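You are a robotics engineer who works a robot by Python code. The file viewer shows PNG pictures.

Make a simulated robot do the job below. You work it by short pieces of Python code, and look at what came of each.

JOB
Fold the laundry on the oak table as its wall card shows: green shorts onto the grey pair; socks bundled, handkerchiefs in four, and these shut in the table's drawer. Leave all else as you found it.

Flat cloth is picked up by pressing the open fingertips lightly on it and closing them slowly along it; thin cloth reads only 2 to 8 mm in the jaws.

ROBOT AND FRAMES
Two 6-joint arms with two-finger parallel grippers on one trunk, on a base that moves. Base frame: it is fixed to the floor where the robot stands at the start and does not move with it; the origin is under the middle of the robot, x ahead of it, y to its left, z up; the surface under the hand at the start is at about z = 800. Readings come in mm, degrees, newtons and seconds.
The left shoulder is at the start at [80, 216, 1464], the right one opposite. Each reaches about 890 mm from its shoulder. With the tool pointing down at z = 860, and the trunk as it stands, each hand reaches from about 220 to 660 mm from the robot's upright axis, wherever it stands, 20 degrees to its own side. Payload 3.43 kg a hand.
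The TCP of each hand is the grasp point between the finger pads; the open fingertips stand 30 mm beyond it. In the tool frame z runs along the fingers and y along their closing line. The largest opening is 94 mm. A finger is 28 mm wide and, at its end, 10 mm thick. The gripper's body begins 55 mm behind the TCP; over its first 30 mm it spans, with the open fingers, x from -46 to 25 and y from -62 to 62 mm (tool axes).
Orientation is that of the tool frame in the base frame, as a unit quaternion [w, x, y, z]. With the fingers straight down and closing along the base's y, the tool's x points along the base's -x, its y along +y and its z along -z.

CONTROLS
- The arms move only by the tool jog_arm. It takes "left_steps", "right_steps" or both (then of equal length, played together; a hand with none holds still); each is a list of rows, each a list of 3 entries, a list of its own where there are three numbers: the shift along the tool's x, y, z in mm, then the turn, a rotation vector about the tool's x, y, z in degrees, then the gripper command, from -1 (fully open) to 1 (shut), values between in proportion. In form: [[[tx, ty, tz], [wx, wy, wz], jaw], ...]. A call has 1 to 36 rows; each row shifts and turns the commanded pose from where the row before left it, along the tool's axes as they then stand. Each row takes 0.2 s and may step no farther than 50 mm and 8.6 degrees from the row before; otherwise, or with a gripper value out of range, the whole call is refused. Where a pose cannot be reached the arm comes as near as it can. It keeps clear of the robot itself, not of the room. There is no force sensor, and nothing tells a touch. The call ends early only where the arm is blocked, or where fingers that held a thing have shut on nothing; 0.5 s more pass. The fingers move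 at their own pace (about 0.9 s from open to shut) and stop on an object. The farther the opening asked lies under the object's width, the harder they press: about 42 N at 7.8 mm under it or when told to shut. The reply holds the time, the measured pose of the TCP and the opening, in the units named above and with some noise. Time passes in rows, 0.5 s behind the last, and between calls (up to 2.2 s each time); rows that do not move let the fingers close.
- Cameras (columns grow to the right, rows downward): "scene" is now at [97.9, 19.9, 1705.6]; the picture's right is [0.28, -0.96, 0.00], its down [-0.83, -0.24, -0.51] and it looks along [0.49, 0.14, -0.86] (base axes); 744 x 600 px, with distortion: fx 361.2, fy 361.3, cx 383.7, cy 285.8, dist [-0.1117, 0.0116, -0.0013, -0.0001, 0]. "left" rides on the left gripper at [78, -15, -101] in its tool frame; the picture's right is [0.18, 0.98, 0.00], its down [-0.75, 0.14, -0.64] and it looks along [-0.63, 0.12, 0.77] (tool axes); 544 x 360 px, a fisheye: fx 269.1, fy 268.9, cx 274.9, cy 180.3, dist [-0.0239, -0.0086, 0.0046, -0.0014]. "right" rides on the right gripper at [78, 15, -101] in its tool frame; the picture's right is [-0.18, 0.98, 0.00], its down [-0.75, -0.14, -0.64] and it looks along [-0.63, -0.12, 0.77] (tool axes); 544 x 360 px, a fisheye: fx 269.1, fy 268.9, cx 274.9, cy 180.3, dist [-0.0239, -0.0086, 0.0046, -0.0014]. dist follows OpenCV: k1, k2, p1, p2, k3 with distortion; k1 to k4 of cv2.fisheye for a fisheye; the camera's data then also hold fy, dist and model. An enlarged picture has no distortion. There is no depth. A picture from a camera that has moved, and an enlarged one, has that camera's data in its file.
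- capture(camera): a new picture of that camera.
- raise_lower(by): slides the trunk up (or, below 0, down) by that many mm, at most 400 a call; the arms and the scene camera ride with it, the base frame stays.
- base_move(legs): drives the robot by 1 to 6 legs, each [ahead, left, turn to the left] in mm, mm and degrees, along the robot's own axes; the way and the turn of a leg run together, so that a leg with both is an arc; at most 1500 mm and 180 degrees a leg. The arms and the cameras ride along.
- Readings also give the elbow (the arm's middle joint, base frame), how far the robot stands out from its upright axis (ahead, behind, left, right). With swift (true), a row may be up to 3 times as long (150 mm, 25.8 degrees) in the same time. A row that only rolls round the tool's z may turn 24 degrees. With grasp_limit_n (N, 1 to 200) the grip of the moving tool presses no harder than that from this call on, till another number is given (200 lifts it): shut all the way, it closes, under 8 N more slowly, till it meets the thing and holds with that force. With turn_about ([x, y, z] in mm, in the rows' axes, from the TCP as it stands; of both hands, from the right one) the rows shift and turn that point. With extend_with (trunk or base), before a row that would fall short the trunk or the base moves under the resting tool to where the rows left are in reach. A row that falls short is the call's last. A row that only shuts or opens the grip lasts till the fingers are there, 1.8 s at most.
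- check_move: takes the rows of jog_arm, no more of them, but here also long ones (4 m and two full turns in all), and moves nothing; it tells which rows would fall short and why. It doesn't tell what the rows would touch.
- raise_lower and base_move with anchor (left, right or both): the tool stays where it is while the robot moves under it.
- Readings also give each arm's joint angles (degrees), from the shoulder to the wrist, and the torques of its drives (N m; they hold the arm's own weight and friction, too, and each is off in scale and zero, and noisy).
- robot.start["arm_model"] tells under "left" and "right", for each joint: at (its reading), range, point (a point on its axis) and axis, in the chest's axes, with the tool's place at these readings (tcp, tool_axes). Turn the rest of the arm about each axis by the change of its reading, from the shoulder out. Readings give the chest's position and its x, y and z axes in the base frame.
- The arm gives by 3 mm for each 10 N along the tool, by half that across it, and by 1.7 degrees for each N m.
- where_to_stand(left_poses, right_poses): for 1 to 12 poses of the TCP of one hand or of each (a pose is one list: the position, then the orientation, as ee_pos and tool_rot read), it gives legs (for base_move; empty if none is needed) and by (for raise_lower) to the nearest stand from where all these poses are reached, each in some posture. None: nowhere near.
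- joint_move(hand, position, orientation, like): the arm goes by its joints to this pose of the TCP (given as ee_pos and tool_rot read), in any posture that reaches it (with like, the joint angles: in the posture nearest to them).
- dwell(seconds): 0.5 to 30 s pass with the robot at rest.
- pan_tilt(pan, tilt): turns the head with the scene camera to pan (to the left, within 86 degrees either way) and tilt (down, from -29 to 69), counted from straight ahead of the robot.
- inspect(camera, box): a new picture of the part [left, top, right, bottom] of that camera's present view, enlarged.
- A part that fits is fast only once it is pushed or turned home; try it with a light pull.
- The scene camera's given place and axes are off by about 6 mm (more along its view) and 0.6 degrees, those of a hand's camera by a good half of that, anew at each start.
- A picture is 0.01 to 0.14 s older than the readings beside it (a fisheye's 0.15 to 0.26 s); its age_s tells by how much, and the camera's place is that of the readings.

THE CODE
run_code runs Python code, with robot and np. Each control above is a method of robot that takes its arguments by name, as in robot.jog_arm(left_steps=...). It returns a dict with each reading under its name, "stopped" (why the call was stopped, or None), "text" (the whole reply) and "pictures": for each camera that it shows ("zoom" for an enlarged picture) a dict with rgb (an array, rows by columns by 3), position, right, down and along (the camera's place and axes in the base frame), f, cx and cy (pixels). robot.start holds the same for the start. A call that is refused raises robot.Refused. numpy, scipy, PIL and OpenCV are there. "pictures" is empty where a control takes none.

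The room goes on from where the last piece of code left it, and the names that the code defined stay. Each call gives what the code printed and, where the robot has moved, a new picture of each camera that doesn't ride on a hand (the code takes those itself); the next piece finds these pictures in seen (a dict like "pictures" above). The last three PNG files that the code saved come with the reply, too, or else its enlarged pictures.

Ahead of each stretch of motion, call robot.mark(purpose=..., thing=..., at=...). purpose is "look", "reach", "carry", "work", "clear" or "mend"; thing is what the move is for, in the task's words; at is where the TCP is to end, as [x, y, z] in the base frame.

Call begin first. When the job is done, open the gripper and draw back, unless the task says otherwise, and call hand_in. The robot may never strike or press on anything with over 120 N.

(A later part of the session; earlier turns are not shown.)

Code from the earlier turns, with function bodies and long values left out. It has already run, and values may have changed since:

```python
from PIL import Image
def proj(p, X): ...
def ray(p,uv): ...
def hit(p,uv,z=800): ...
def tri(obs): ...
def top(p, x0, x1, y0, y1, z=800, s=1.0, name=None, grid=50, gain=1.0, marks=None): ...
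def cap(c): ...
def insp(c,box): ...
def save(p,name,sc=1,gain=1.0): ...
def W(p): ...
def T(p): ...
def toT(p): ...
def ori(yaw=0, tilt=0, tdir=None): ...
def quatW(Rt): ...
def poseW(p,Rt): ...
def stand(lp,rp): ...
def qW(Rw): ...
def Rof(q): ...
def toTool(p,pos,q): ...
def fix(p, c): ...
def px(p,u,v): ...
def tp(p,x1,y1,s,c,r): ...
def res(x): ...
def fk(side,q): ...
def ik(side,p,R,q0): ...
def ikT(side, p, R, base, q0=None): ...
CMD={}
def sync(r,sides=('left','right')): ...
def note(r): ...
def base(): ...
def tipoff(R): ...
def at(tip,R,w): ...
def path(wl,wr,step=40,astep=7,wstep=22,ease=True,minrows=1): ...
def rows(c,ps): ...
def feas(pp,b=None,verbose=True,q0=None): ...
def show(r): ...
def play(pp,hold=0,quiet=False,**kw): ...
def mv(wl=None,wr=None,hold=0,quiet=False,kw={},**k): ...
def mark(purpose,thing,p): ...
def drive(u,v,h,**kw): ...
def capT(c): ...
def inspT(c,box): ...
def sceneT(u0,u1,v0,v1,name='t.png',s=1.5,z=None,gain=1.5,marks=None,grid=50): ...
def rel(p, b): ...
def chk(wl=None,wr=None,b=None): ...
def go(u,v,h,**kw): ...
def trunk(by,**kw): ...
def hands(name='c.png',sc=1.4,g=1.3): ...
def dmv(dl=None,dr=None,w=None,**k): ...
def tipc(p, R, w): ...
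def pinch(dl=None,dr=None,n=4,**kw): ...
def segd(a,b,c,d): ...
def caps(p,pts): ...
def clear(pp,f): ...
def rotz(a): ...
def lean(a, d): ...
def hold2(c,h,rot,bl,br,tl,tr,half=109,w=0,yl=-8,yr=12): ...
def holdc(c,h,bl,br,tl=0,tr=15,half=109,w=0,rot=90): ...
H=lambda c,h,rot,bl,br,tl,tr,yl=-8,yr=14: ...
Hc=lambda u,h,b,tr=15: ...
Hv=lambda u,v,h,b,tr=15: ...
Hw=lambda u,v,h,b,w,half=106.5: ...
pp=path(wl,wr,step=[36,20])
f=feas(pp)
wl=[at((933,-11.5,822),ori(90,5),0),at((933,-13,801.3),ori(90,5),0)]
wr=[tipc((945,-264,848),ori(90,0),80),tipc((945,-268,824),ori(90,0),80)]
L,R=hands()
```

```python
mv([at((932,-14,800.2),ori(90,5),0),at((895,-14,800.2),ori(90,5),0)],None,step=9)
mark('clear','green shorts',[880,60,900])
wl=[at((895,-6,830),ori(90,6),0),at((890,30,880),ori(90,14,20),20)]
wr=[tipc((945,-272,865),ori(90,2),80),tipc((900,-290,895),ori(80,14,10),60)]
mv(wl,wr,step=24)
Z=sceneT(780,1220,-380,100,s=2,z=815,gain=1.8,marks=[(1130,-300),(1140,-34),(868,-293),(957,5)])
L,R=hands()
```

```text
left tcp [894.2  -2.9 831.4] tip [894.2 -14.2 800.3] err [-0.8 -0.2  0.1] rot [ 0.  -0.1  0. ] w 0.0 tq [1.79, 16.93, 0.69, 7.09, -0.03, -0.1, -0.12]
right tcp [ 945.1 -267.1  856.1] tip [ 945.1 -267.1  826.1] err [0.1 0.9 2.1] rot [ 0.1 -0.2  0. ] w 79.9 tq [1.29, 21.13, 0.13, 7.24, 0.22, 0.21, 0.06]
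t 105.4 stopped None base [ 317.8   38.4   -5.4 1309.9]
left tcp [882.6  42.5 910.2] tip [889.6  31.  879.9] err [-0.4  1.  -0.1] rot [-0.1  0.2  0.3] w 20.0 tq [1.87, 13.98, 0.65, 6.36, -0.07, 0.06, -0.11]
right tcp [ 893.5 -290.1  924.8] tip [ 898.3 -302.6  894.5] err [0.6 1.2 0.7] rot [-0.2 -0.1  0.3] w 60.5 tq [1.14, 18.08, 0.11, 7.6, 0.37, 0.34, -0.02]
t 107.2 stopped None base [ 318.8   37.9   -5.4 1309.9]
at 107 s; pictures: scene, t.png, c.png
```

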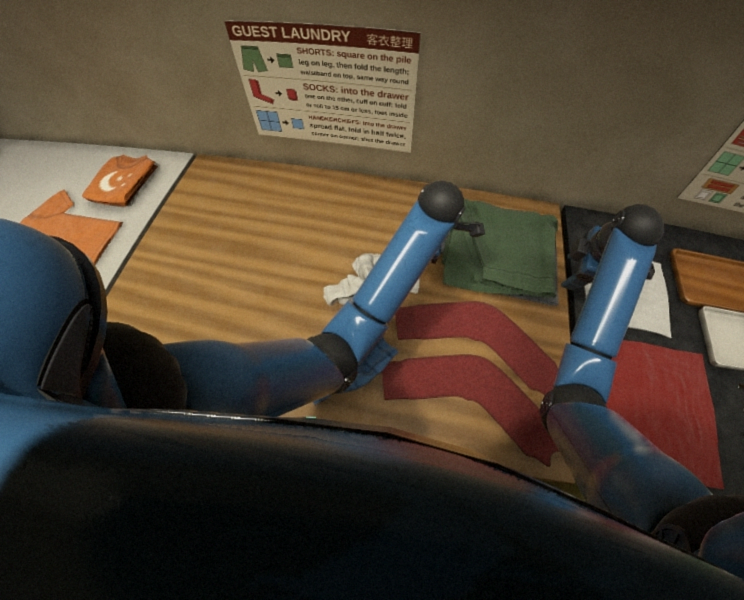

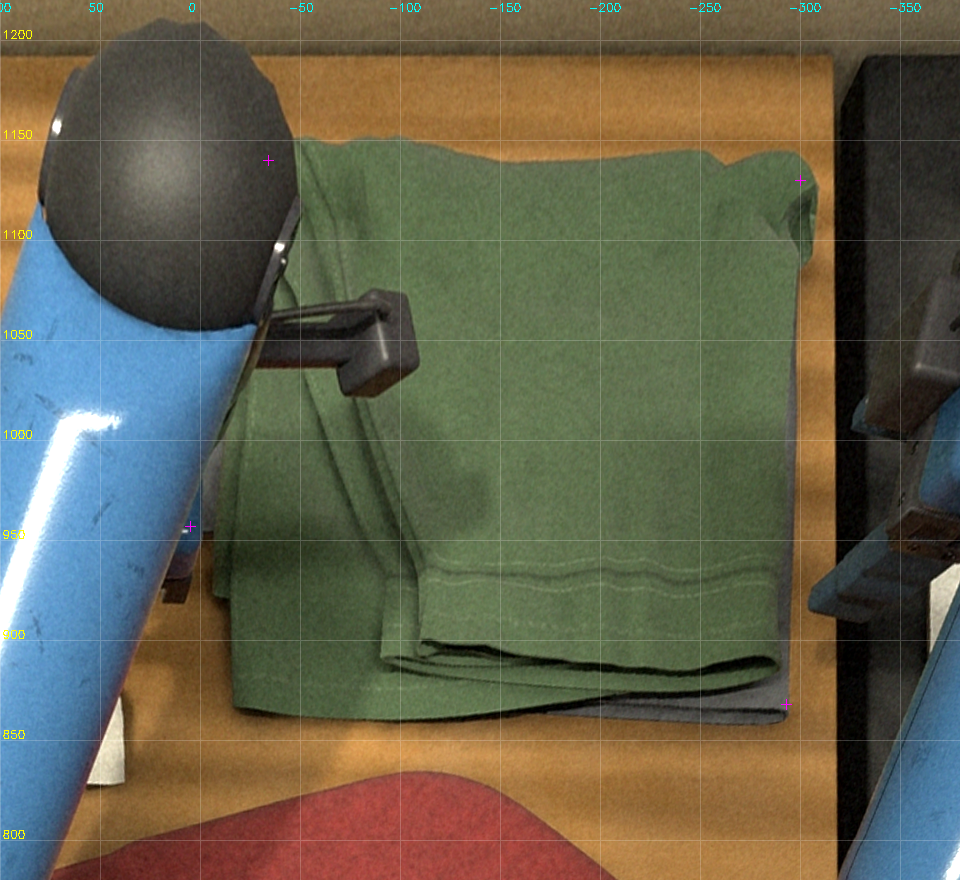

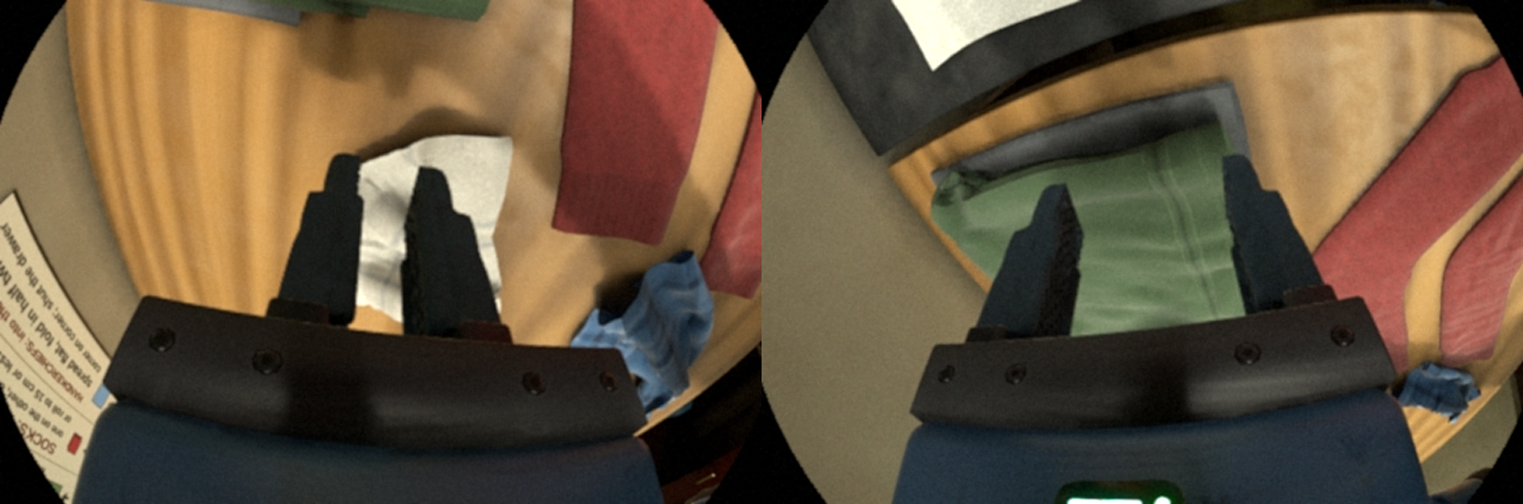

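```python
mark('mend','green shorts, bottom hem corner',[932,-8,833])
mv([at((925,-8,850),ori(90,7),0),at((932,-17,826),ori(90,7),0),at((932,-18.5,812),ori(90,7),0),at((932,-22,800.8),ori(90,7),0)],None,step=[26,16,8,8])
L,R=hands()
save(insp('left',[190,40,400,180]),'d.png',1.5,2)
save(inspT('scene',[428,235,498,305]),'t.png',1.3,gain=2.2)
```

```text
left tcp [931.1 -10.9 834.3] tip [931.1 -21.1 802.8] err [-0.9  0.9  2. ] rot [-0.1 -0.1  0.1] w 0.0 tq [0.87, 15.88, 0.5, 5.95, 0.32, 0.06, -0.15]
right tcp [ 892.4 -289.6  925.5] tip [ 897.3 -302.1  895.2] err [-0.4  1.6  1.4] rot [-0.2 -0.1  0.3] w 60.5 tq [1.09, 18.09, 0.29, 7.56, 0.45, 0.39, 0.04]
t 109.4 stopped None base [ 317.3   38.5   -5.4 1310. ]
at 110 s; pictures: scene, c.png, d.png, t.png
```

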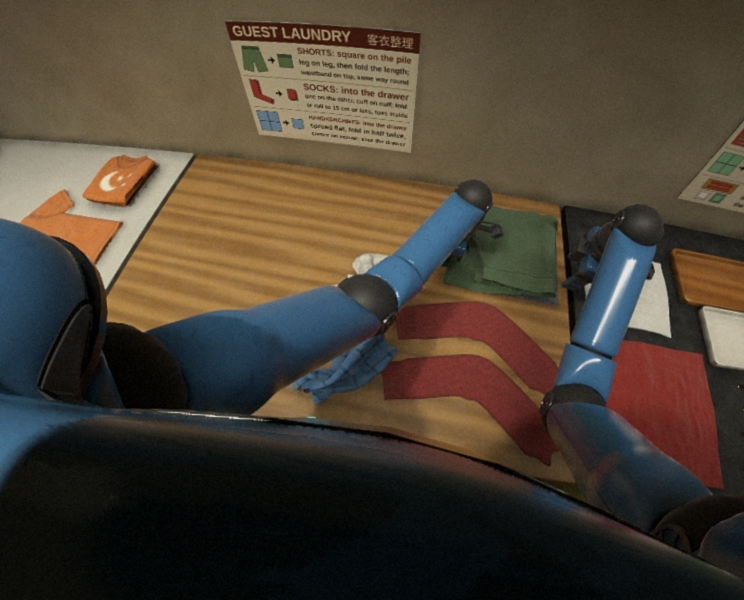

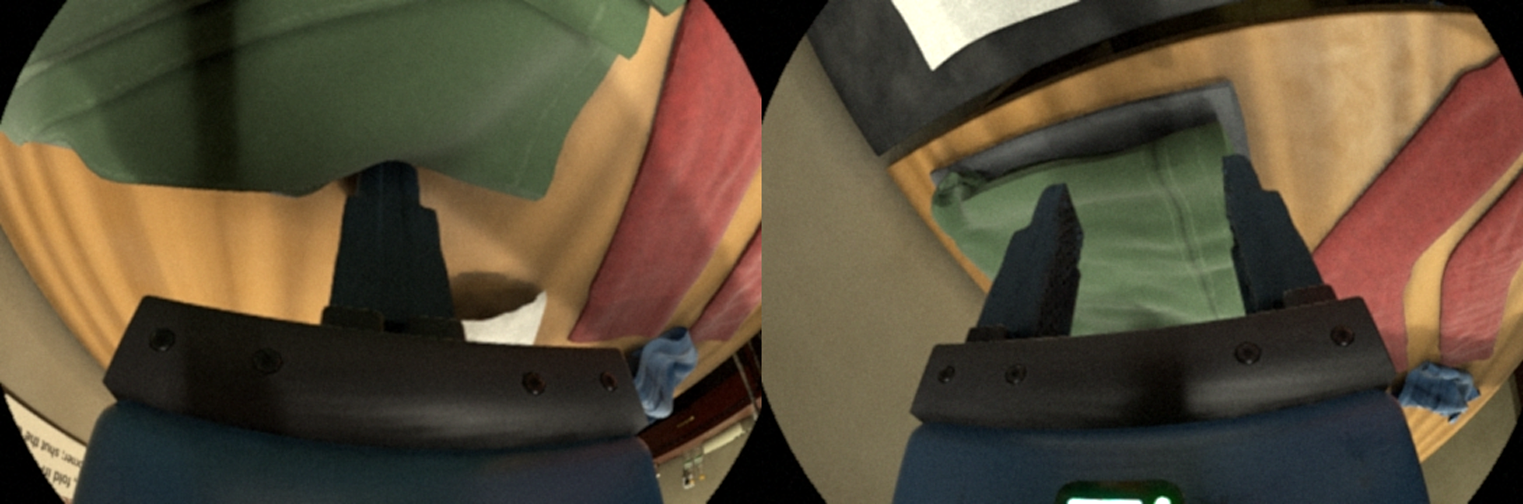

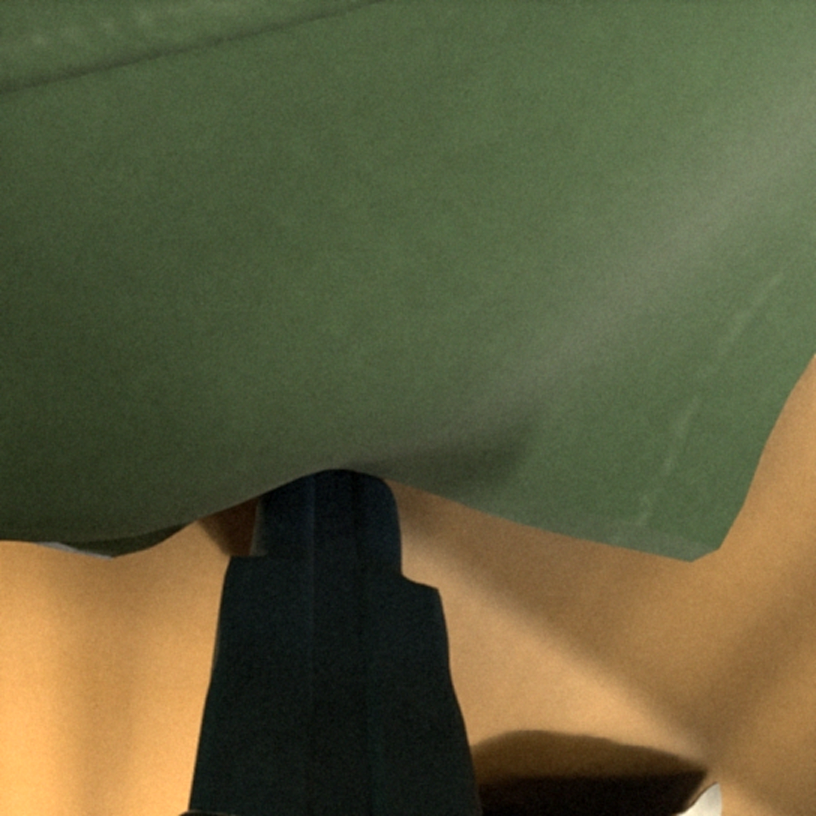

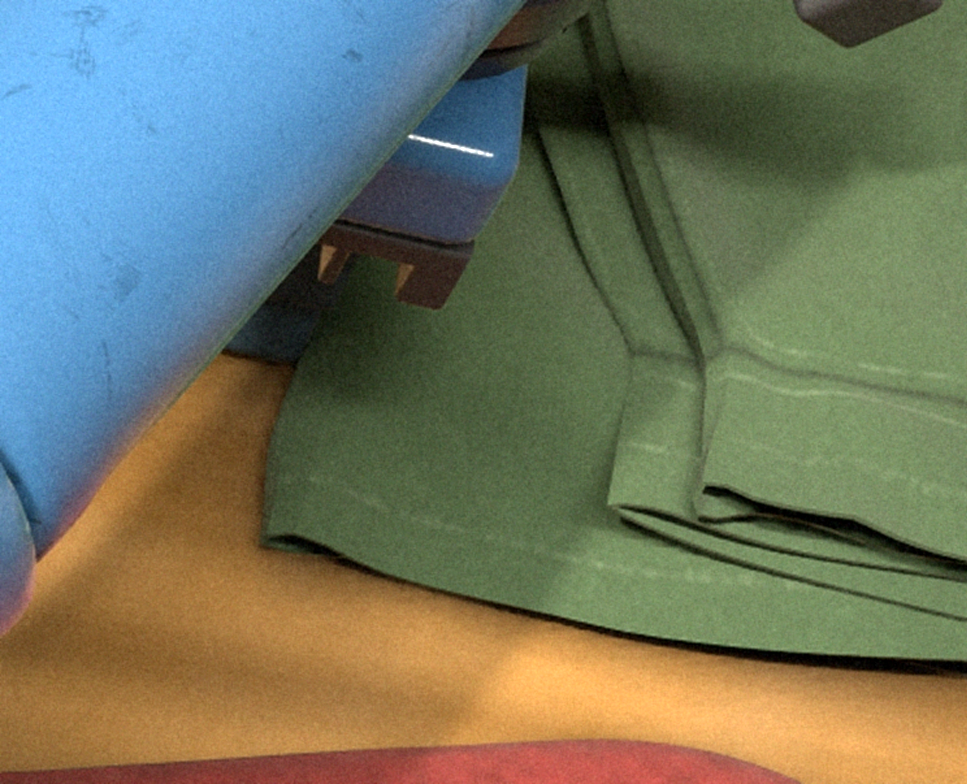

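```python
La=capT('left')
mv([at((917,-21,800.8),ori(90,7),0)],None,step=8,ease=False)
Lb=capT('left')
a=top(La,840,1160,-110,30,z=815,s=3,gain=1.6,grid=20); b=top(Lb,840,1160,-110,30,z=815,s=3,gain=1.6,grid=20)
Image.fromarray(np.hstack([a,b])).save('c.png')
save(inspT('scene',[428,235,498,305]),'t.png',1.3,gain=2.2)
```

```text
left tcp [917.4 -11.  834.1] tip [917.4 -21.2 802.6] err [ 0.4 -0.2  1.8] rot [-0.2 -0.5  0. ] w 0.0 tq [1.13, 14.45, 0.51, 5.78, 0.28, -0.51, -0.16]
right tcp [ 892.7 -290.1  925.1] tip [ 897.6 -302.6  894.8] err [-0.1  1.1  1. ] rot [-0.2 -0.1  0.3] w 60.5 tq [1.0, 18.7, 0.16, 7.53, 0.44, 0.41, 0.04]
t 110.4 stopped None base [ 317.9   38.1   -5.4 1309.9]
at 111 s; pictures: scene, c.png, t.png
```

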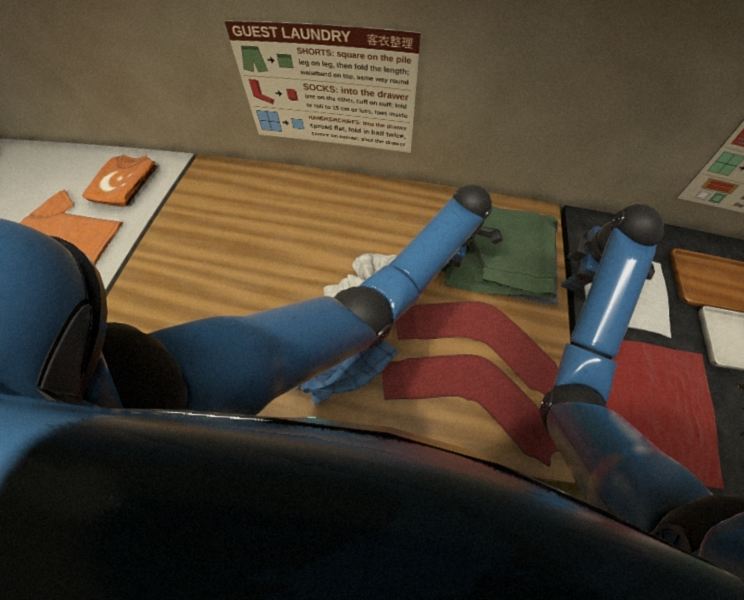

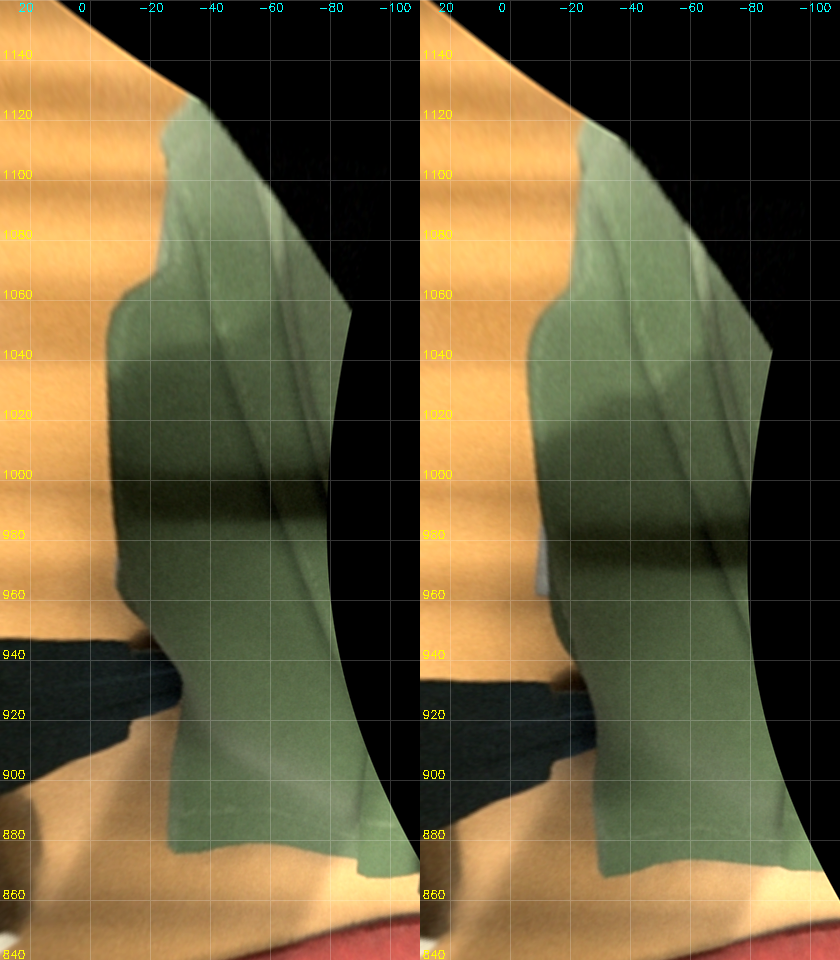

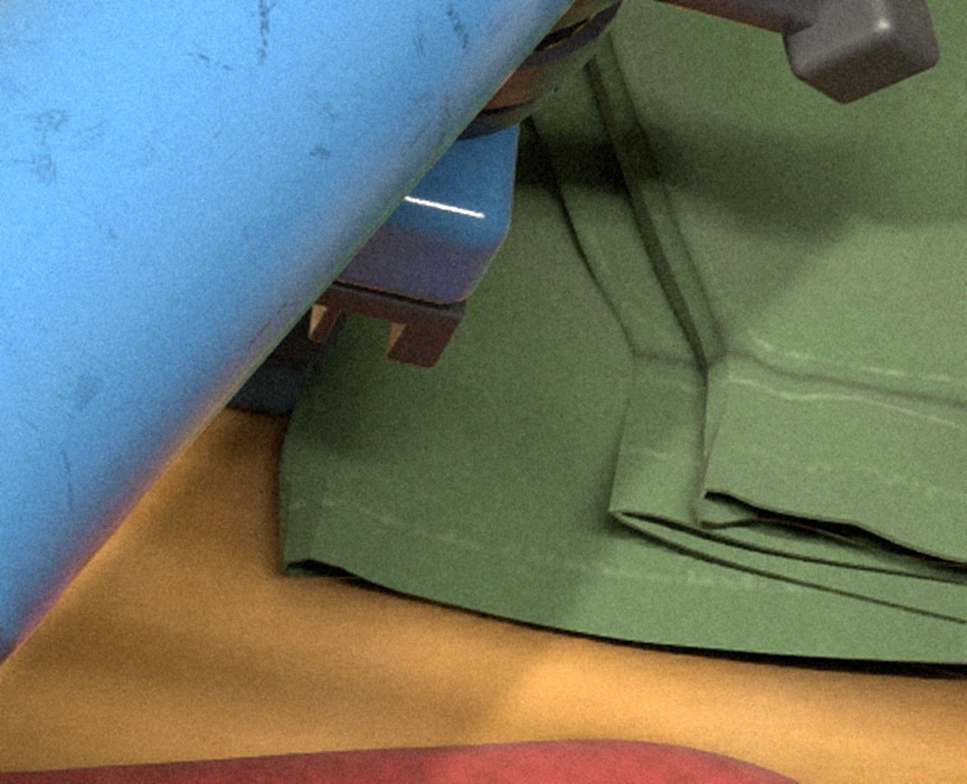

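```python
mv([at((910,-15,800.8),ori(90,7),0),at((893,-11,800.8),ori(90,7),0)],None,step=7)
mark('clear','green shorts',[860,80,900])
mv([at((893,-4,828),ori(90,7),0),at((860,70,880),ori(90,14,20),20)],None,step=26)
Z=sceneT(780,1220,-380,100,s=2,z=815,gain=1.8,marks=[(1130,-300),(1140,-34),(868,-293),(957,5)])
save(inspT('scene',[428,235,498,305]),'d.png',1.3,gain=2.2)
```

```text
left tcp [ 8.925e+02 -3.000e-01  8.318e+02] tip [892.5 -10.6 800.3] err [-0.5  0.4 -0.5] rot [ 0.  -0.   0.1] w 0.0 tq [2.09, 16.7, 0.92, 7.16, 0.0, -0.23, -0.19]
right tcp [ 893.  -290.1  925.1] tip [ 897.8 -302.6  894.8] err [0.1 1.2 1. ] rot [-0.2 -0.1  0.3] w 60.5 tq [1.16, 18.63, 0.32, 7.36, 0.41, 0.43, 0.04]
t 112.0 stopped None base [ 318.1   38.    -5.4 1309.9]
left tcp [852.3  81.9 909.9] tip [859.3  70.5 879.6] err [-0.7  0.5 -0.4] rot [-0.1 -0.1 -0.1] w 20.0 tq [1.31, 12.25, 0.69, 6.49, -0.21, 0.1, -0.1]
right tcp [ 893.1 -290.1  925. ] tip [ 897.9 -302.6  894.7] err [0.2 1.2 0.9] rot [-0.2 -0.1  0.3] w 60.5 tq [1.26, 18.2, 0.27, 7.98, 0.38, 0.45, 0.05]
t 113.7 stopped None base [ 318.3   38.    -5.4 1309.9]
at 114 s; pictures: scene, t.png, d.png
```

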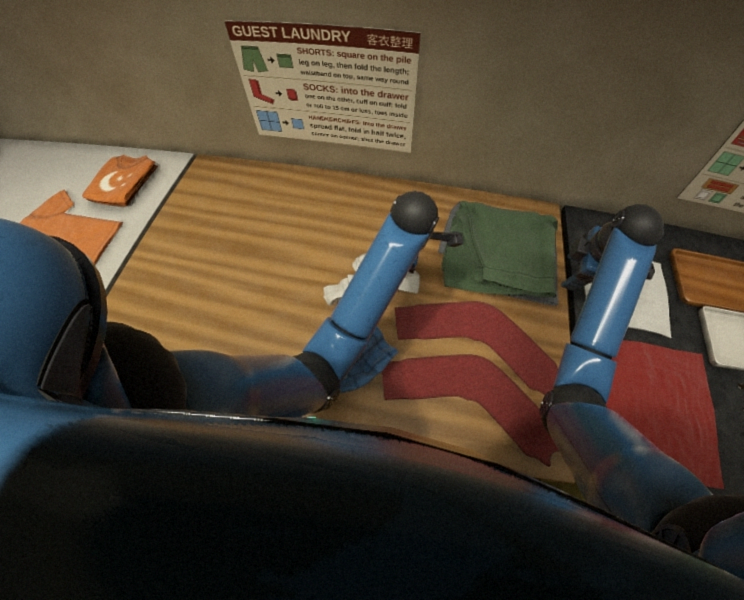

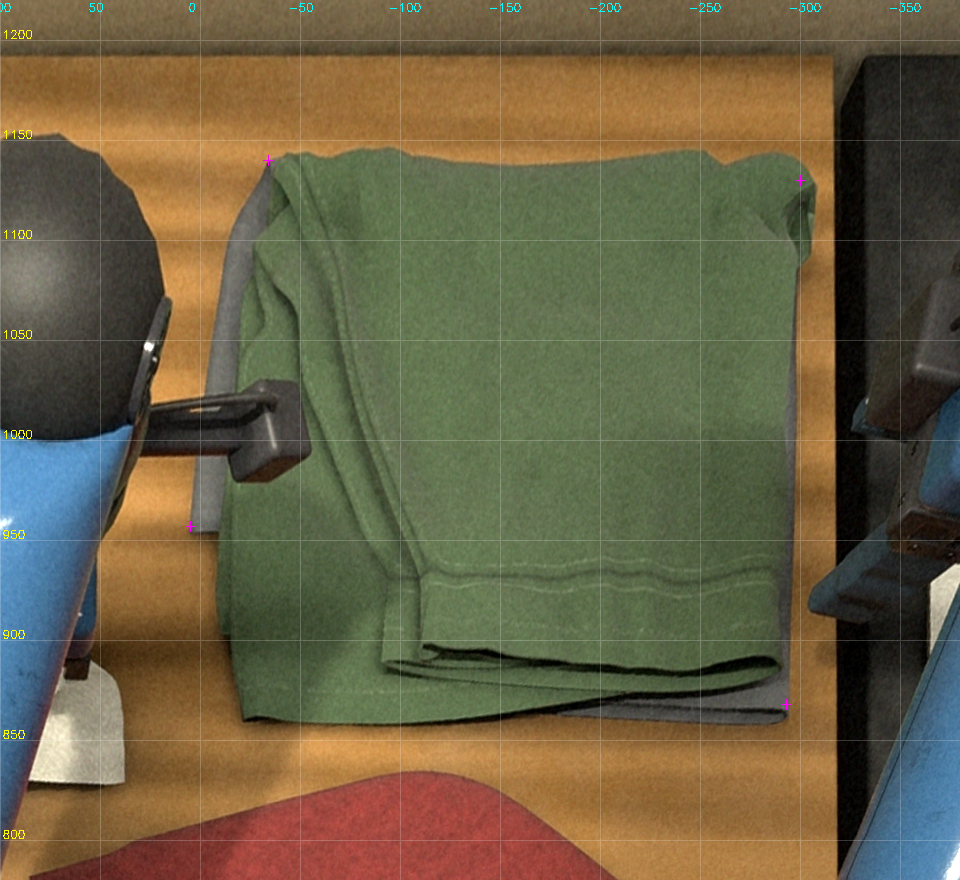

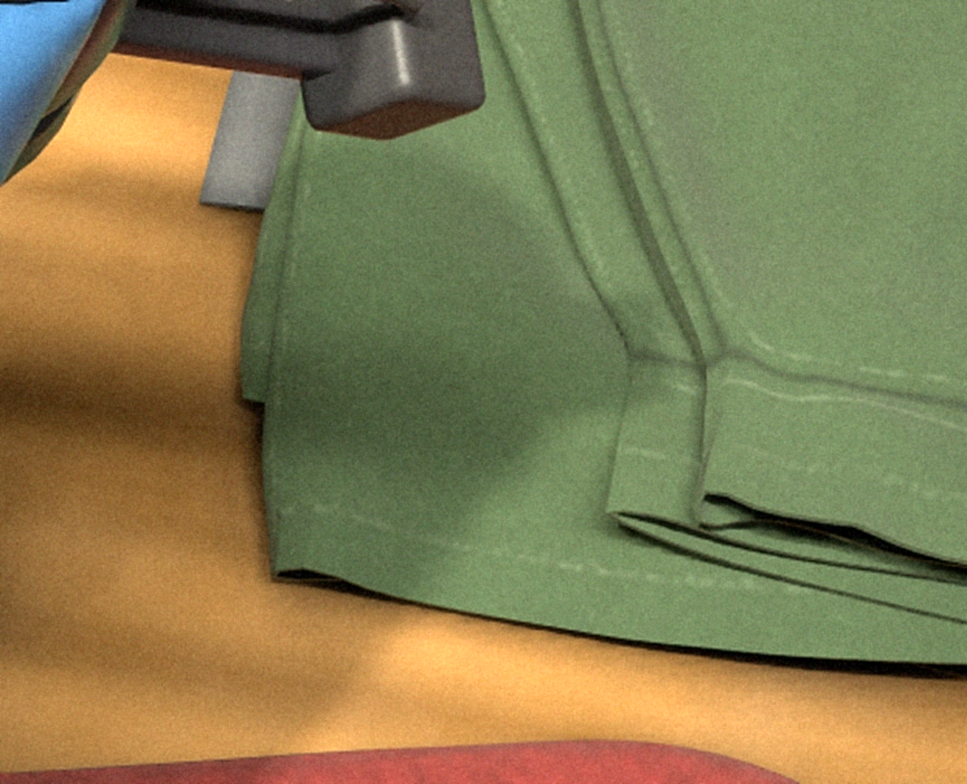

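```python
ZT=800.2
mark('reach','socks',[750,60,900])
go(105,-70,0); trunk(65)
Z=sceneT(440,960,-380,340,s=1.9,z=803,gain=1.6)
```

```text
left tcp [633.9  21.5 910.4] tip [641.9  10.7 880.2] err [0. 0. 0.] rot [0. 0. 0.] w 20.0 tq [1.54, 11.35, 0.59, 6.85, -0.14, 0.24, -0.1]
right tcp [ 708.6 -345.2  925.8] tip [ 714.7 -357.3  895.6] err [0. 0. 0.] rot [0. 0. 0.] w 60.5 tq [1.53, 18.03, 0.09, 7.39, 0.48, 0.43, -0.01]
t 116.1 stopped None base [ 1.0570e+02 -7.1100e+01 -1.0000e-01  1.3099e+03]
left tcp [634.7  21.9 973.7] tip [642.6  11.  943.5] err [0. 0. 0.] rot [0. 0. 0.] w 20.0 tq [1.54, 12.38, 0.52, 6.79, -0.16, 0.08, -0.2]
right tcp [ 709.  -344.4  990.1] tip [ 715.1 -356.5  959.9] err [0. 0. 0.] rot [0. 0. 0.] w 60.5 tq [0.57, 18.74, 0.32, 7.71, 0.45, 0.35, 0.05]
t 117.5 stopped None base [ 1.0680e+02 -7.0500e+01 -1.0000e-01  1.3747e+03]
at 117 s; pictures: scene, t.png
```

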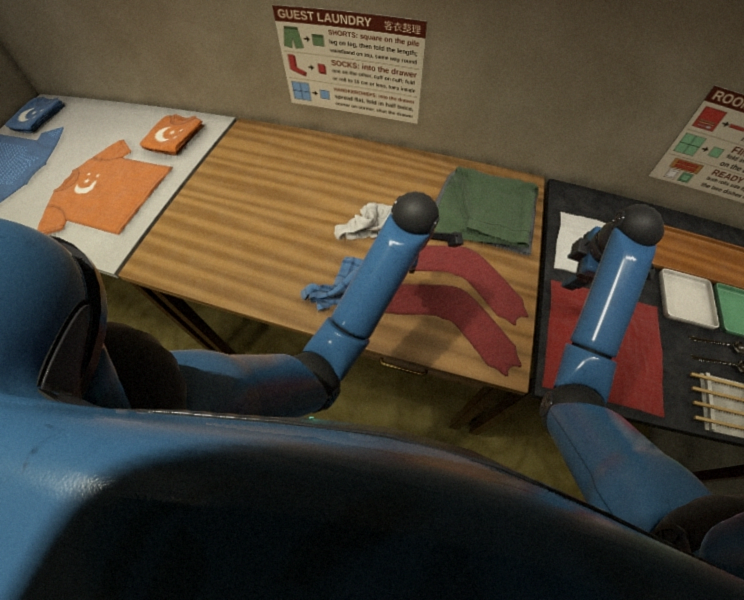

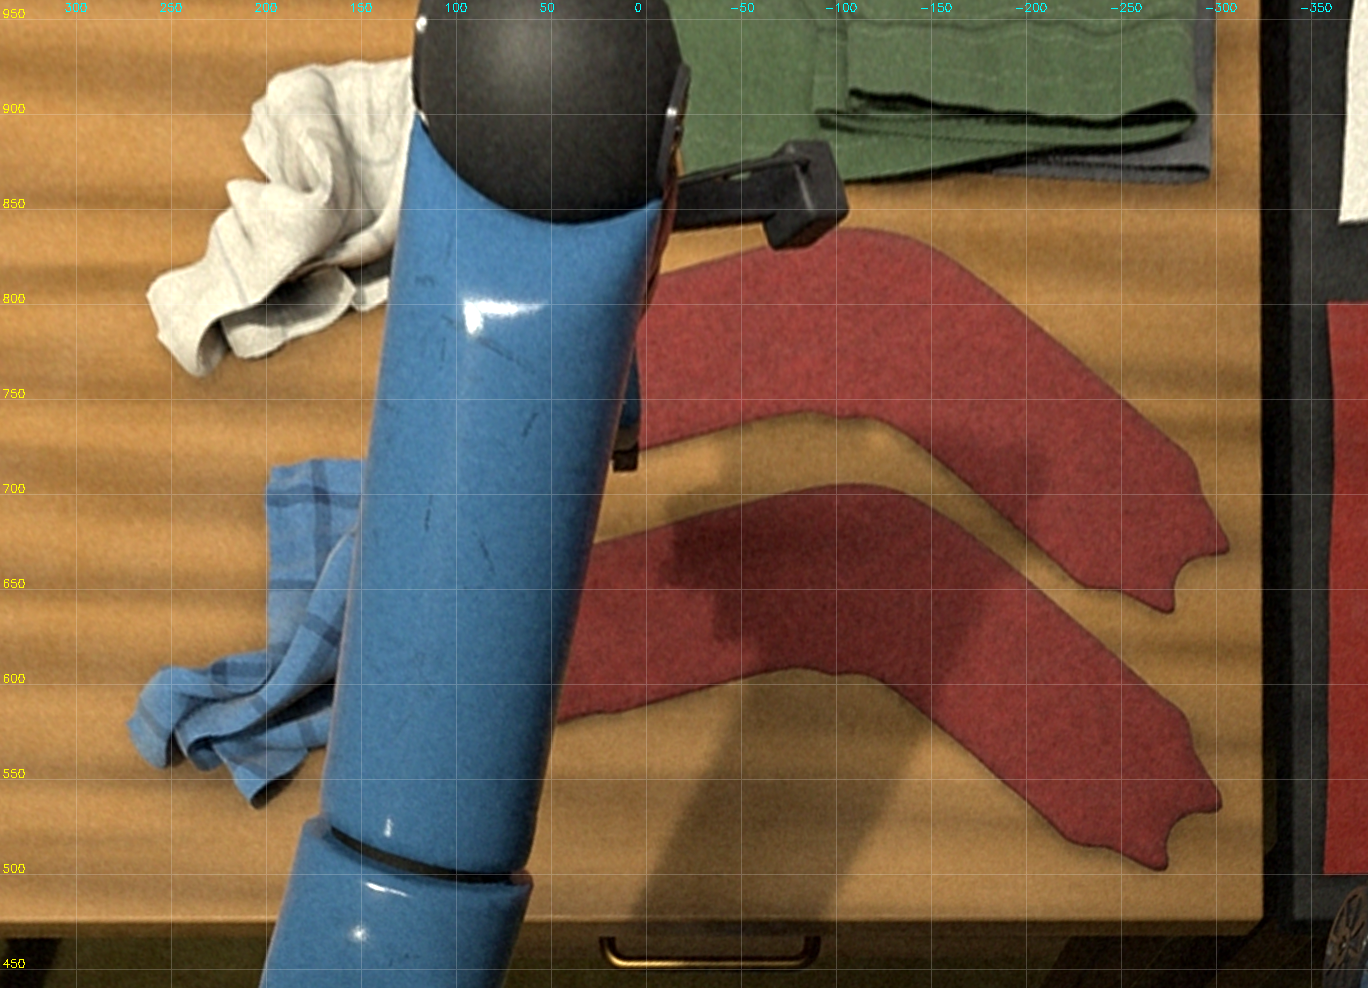

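```python
def unit(a): a=np.radians(a); return np.array([np.cos(a),np.sin(a),0])
RL=lean(3,-77)@ori(13,0); RR=lean(3,53)@ori(-37,0)
wl=[tipc((752,65,836),RL,34)]; wr=[tipc((670.5,-272,836),RR,34)]
pp=path(wl,wr,astep=8); f=feas(pp); print(chk(wl,wr))
mark('reach','socks, far sock',wr[0][0])
play(pp)
L,R=hands()
a=top(L,670,850,-30,160,z=802,s=3.5,gain=1.3,grid=20,marks=[(752,65)])
b=top(R,590,770,-350,-160,z=802,s=3.5,gain=1.3,grid=20,marks=[(670.5,-272)])
Image.fromarray(np.hstack([a,b])).save('t.png')
```

```text
left 17 err 0.0 bad [] qmin [ -19.   17.   52.  -10. -110.   20.] qmax [ -7.  37. 104.   3. -89. 107.] dq 5.7 elbz 1038 camz 967
right 17 err 0.0 bad [] qmin [  -1.   20.   81.   -0. -107.  -88.] qmax [  8.  25.  95.   5. -99.  38.] dq 8.2 elbz 1047 camz 967
every row is in reach
left tcp [751.8  66.8 867.4] tip [752.2  65.3 837.4] err [0.2 0.3 1.4] rot [ 0.1 -0.2  0. ] w 32.9 tq [1.33, 16.95, 0.4, 7.28, 0.05, -0.12, -0.14]
right tcp [ 669.6 -273.8  866.6] tip [ 670.5 -272.6  836.6] err [ 0.  -0.6  0.6] rot [-0.2 -0.2  0. ] w 34.3 tq [1.63, 16.72, 0.29, 7.88, 0.53, 0.19, 0.01]
t 121.4 stopped None base [ 1.0680e+02 -7.0300e+01 -1.0000e-01  1.3747e+03]
at 121 s; pictures: scene, c.png, t.png
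```

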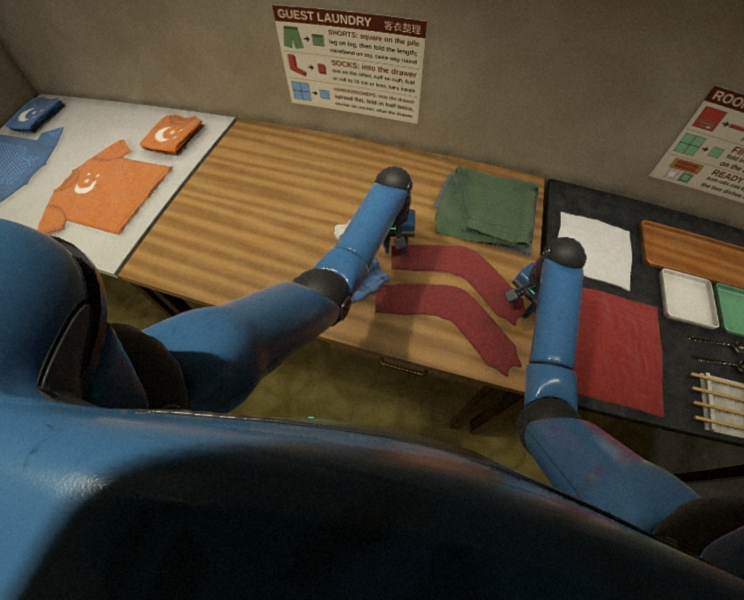

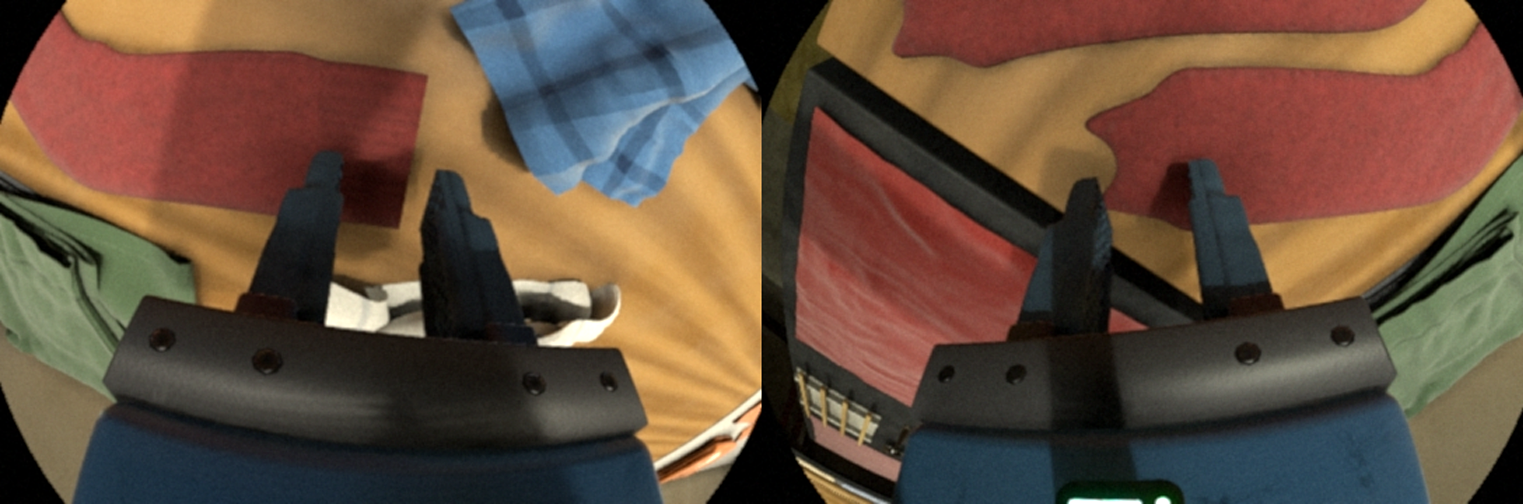

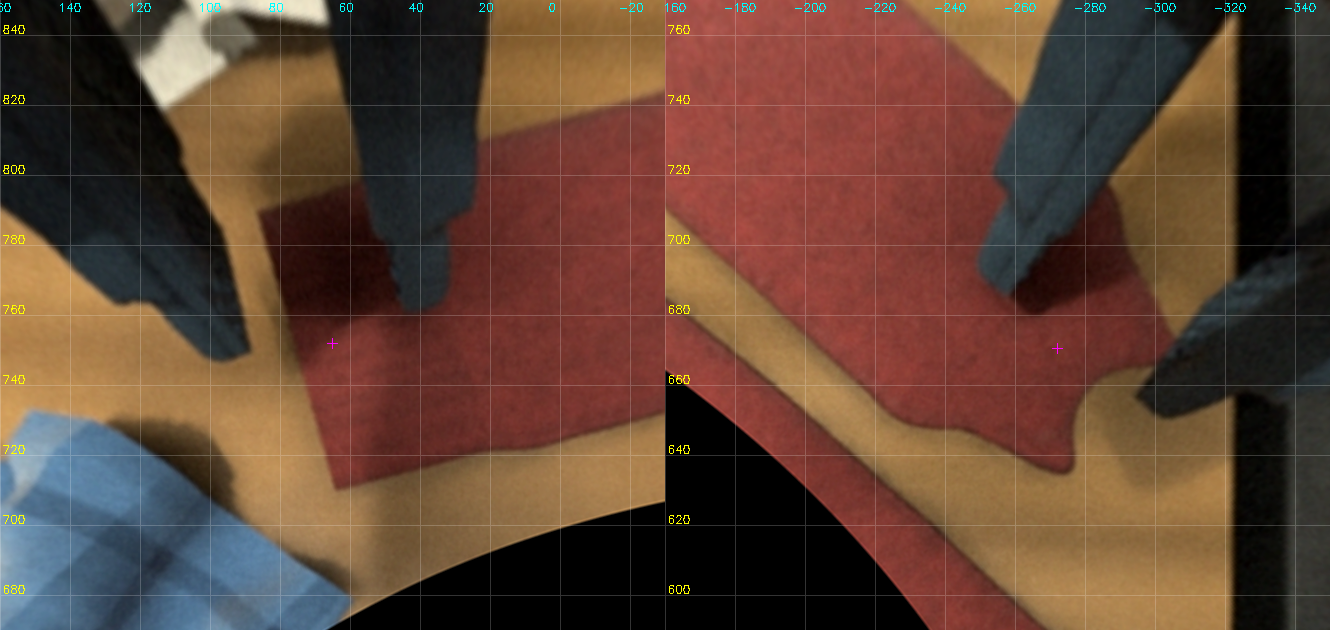

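```python
mv([tipc((752.5,64,814),RL,34),tipc((752.5,64,800.0),RL,34)],[tipc((665.5,-272,814),RR,34),tipc((665.5,-272,800.2),RR,34)],step=[16,9])
mark('work','socks, pinch cuff and toe',CMD['right'][0]+14*unit(53))
pinch(14*unit(-77),14*unit(53),n=4)
L,R=hands()
```

```text
left tcp [752.1  65.8 832.2] tip [752.4  64.3 802.2] err [-0.1  0.3  2.2] rot [-0.1 -0.4 -0.1] w 32.9 tq [2.02, 16.57, 0.88, 6.97, 0.17, -0.06, -0.18]
right tcp [ 664.8 -273.9  832.2] tip [ 665.8 -272.7  802.2] err [ 0.3 -0.7  2. ] rot [-0.2 -0.3  0.1] w 34.3 tq [1.72, 14.99, 0.12, 6.28, 0.36, 0.13, 0.09]
t 122.5 stopped None base [ 1.0620e+02 -7.0200e+01 -1.0000e-01  1.3748e+03]
left tcp [755.1  52.8 832.5] tip [755.5  51.2 802.5] err [-0.2  0.9  2.5] rot [-0.2 -0.1  0.1] w 2.7 tq [1.53, 16.62, 0.7, 5.83, 0.23, 0.03, -0.15]
right tcp [ 673.1 -261.9  832.1] tip [ 674.  -260.7  802.1] err [0.1 0.2 1.9] rot [-0.  -0.2  0.1] w 2.7 tq [1.5, 15.6, 0.24, 6.43, 0.38, 0.23, 0.04]
t 124.0 stopped None base [ 1.0600e+02 -7.0300e+01 -1.0000e-01  1.3747e+03]
at 125 s; pictures: scene, c.png
```

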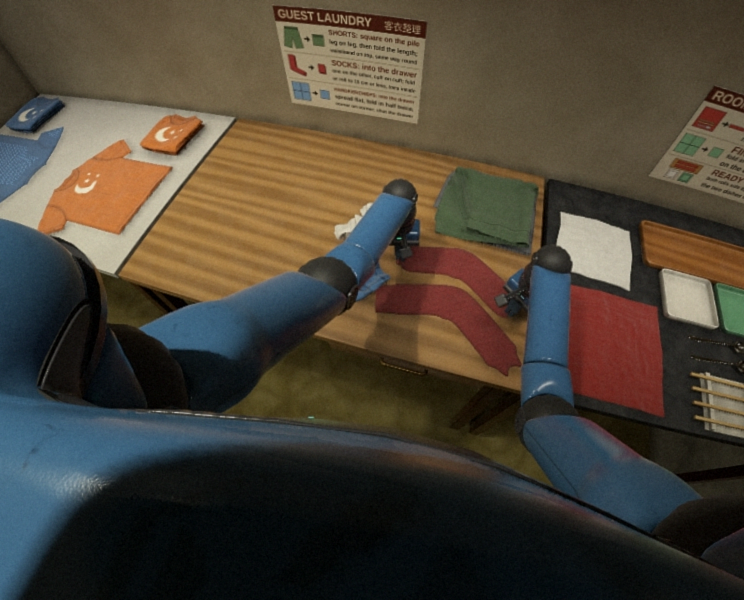

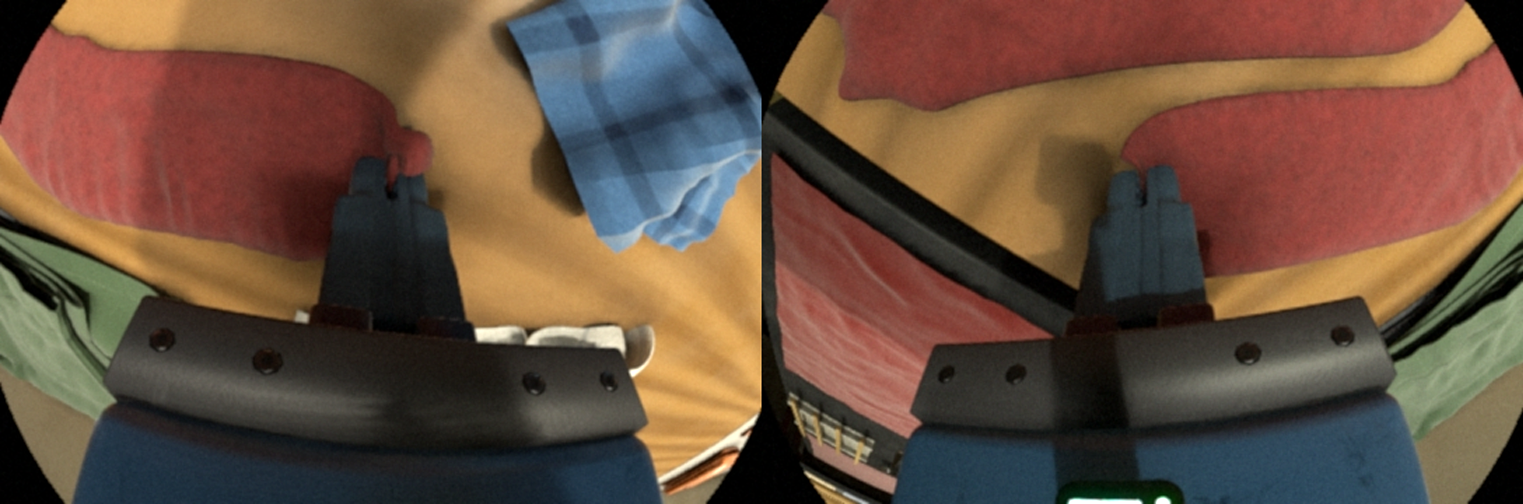

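```python
c0={s_:CMD[s_][0].copy() for s_ in CMD}
def off(s_,d,w=0): return [c0[s_]+np.array(d,float),CMD[s_][1],w]
seq=[(-8,0,28),(-55,1,55),(-108,3,42),(-134,3.5,10)]
mark('carry','socks, one on the other',c0['right']+seq[-1])
mv([off('left',d) for d in seq],[off('right',d) for d in seq],step=20)
L,R=hands()
Z=sceneT(440,900,-380,200,s=1.9,z=804,gain=1.6,marks=[(706,-105),(609,-85),(577,67),(503,-273)])
```

```text
left tcp [620.9  56.  841.1] tip [621.2  54.5 811.1] err [-0.4  0.6  1.1] rot [-0.2 -0.2  0.1] w 2.7 tq [2.05, 11.12, 0.55, 6.53, 0.15, -0.09, -0.19]
right tcp [ 539.5 -258.9  840.1] tip [ 540.5 -257.7  810.1] err [ 0.5 -0.4 -0.1] rot [-0.1 -0.1  0.1] w 2.7 tq [1.34, 10.36, 0.24, 7.68, 0.4, 0.15, 0.07]
t 127.1 stopped None base [ 1.0670e+02 -7.0400e+01 -1.0000e-01  1.3747e+03]
at 127 s; pictures: scene, c.png, t.png
```

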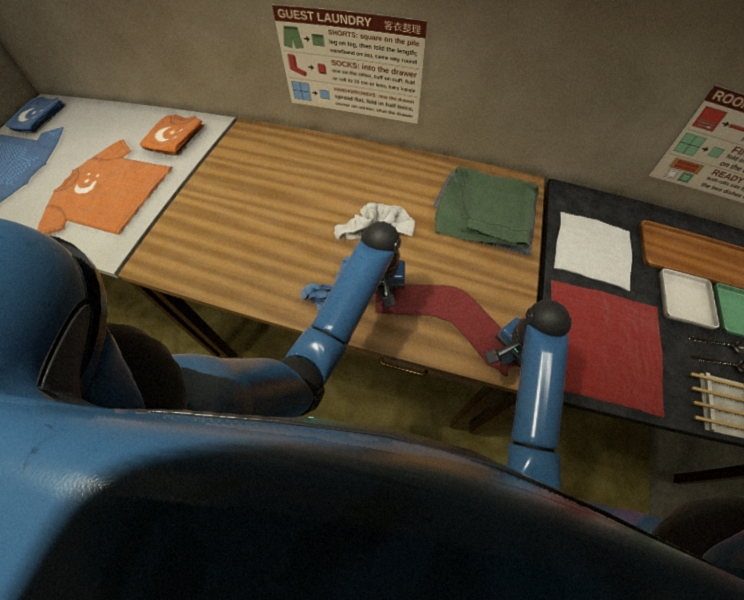

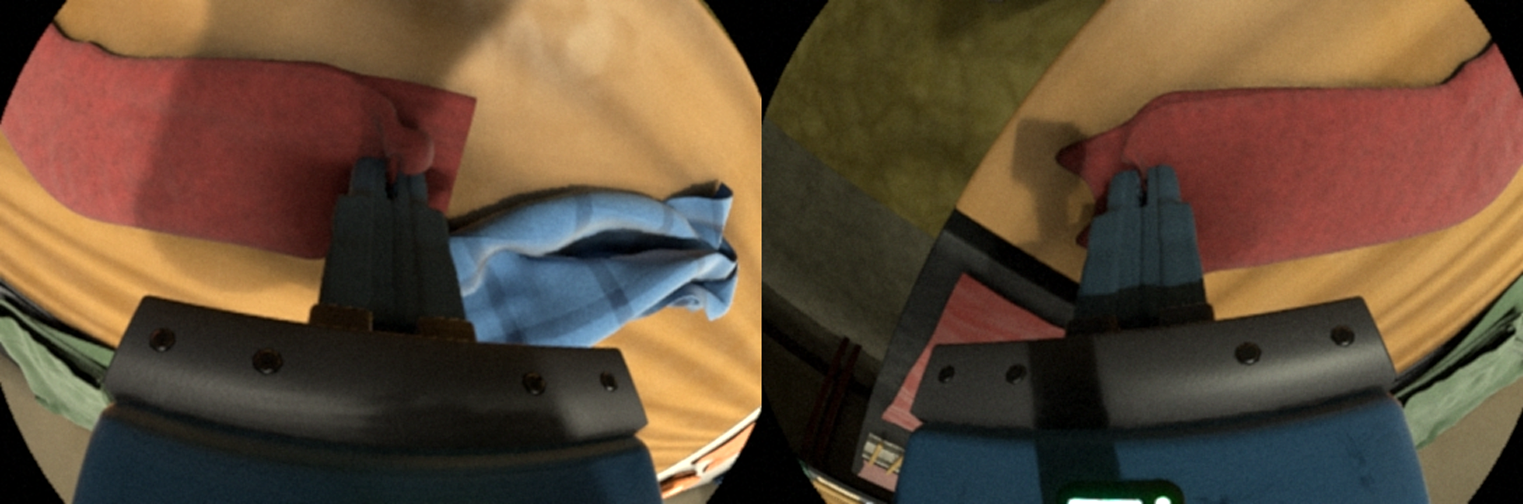

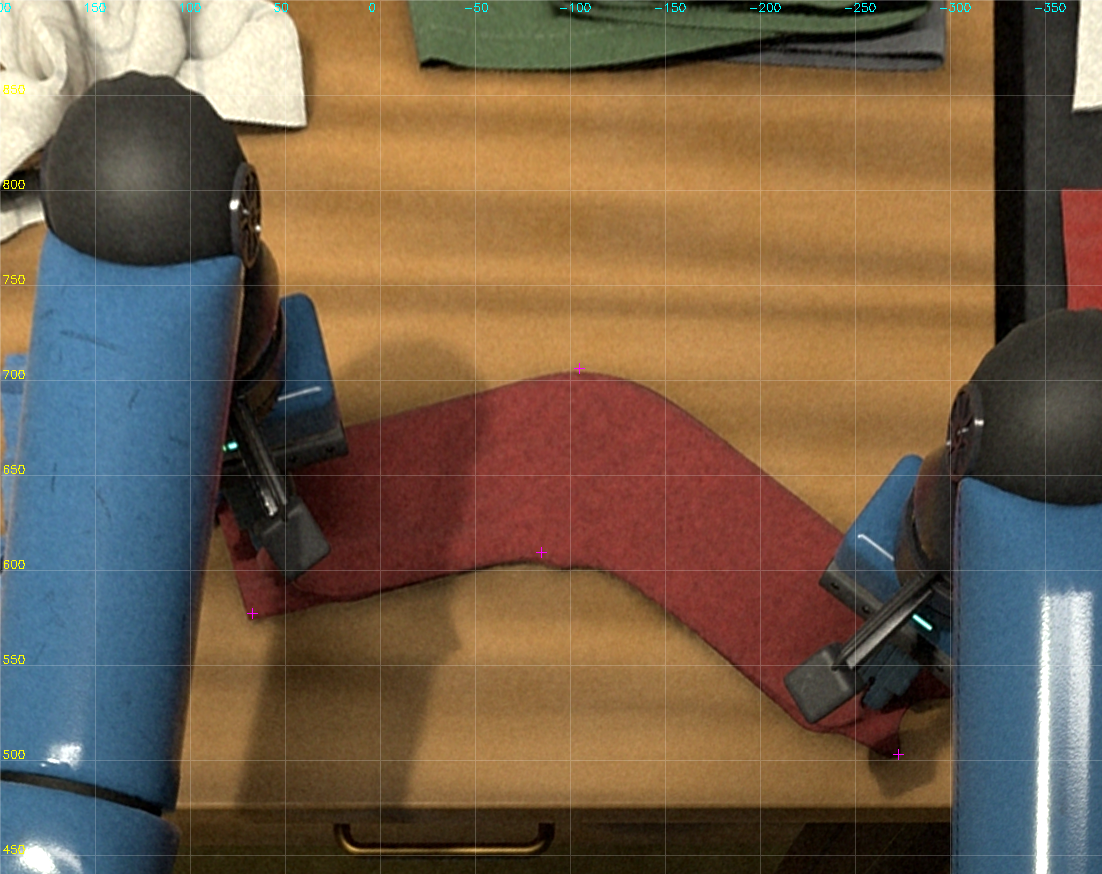

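```python
mark('clear','socks',CMD['right'][0]+[-8,-11,28])
c0={s_:CMD[s_][0].copy() for s_ in CMD}
wl=[off('left',-10*unit(-77)+[0,0,2],28),off('left',-14*unit(-77)+[0,0,34],34)]
wr=[off('right',-12*unit(53)+[0,0,2],32),off('right',-14*unit(53)+[0,0,28],44)]
mv(wl[:1],wr[:1],wstep=12,hold=1,ease=False,quiet=True); mv(wl[1:],wr[1:],step=14)
L,R=hands()
a=top(L,530,710,-30,160,z=804,s=3.5,gain=1.3,grid=20)
b=top(R,460,640,-350,-160,z=804,s=3.5,gain=1.3,grid=20)
Image.fromarray(np.hstack([a,b])).save('t.png')
```

```text
left tcp [618.   69.2 875. ] tip [618.4  67.7 845. ] err [-0.1  0.2  1. ] rot [ 0.2 -0.1  0. ] w 33.8 tq [1.54, 11.31, 0.63, 6.62, 0.13, -0.06, -0.15]
right tcp [ 530.9 -270.1  868.4] tip [ 531.8 -268.8  838.4] err [ 0.3 -0.3  0.2] rot [ 0.  -0.1  0.1] w 44.8 tq [1.07, 10.64, -0.14, 7.87, 0.42, 0.19, 0.06]
t 129.9 stopped None base [ 1.0680e+02 -7.0500e+01 -1.0000e-01  1.3747e+03]
at 130 s; pictures: scene, c.png, t.png
```

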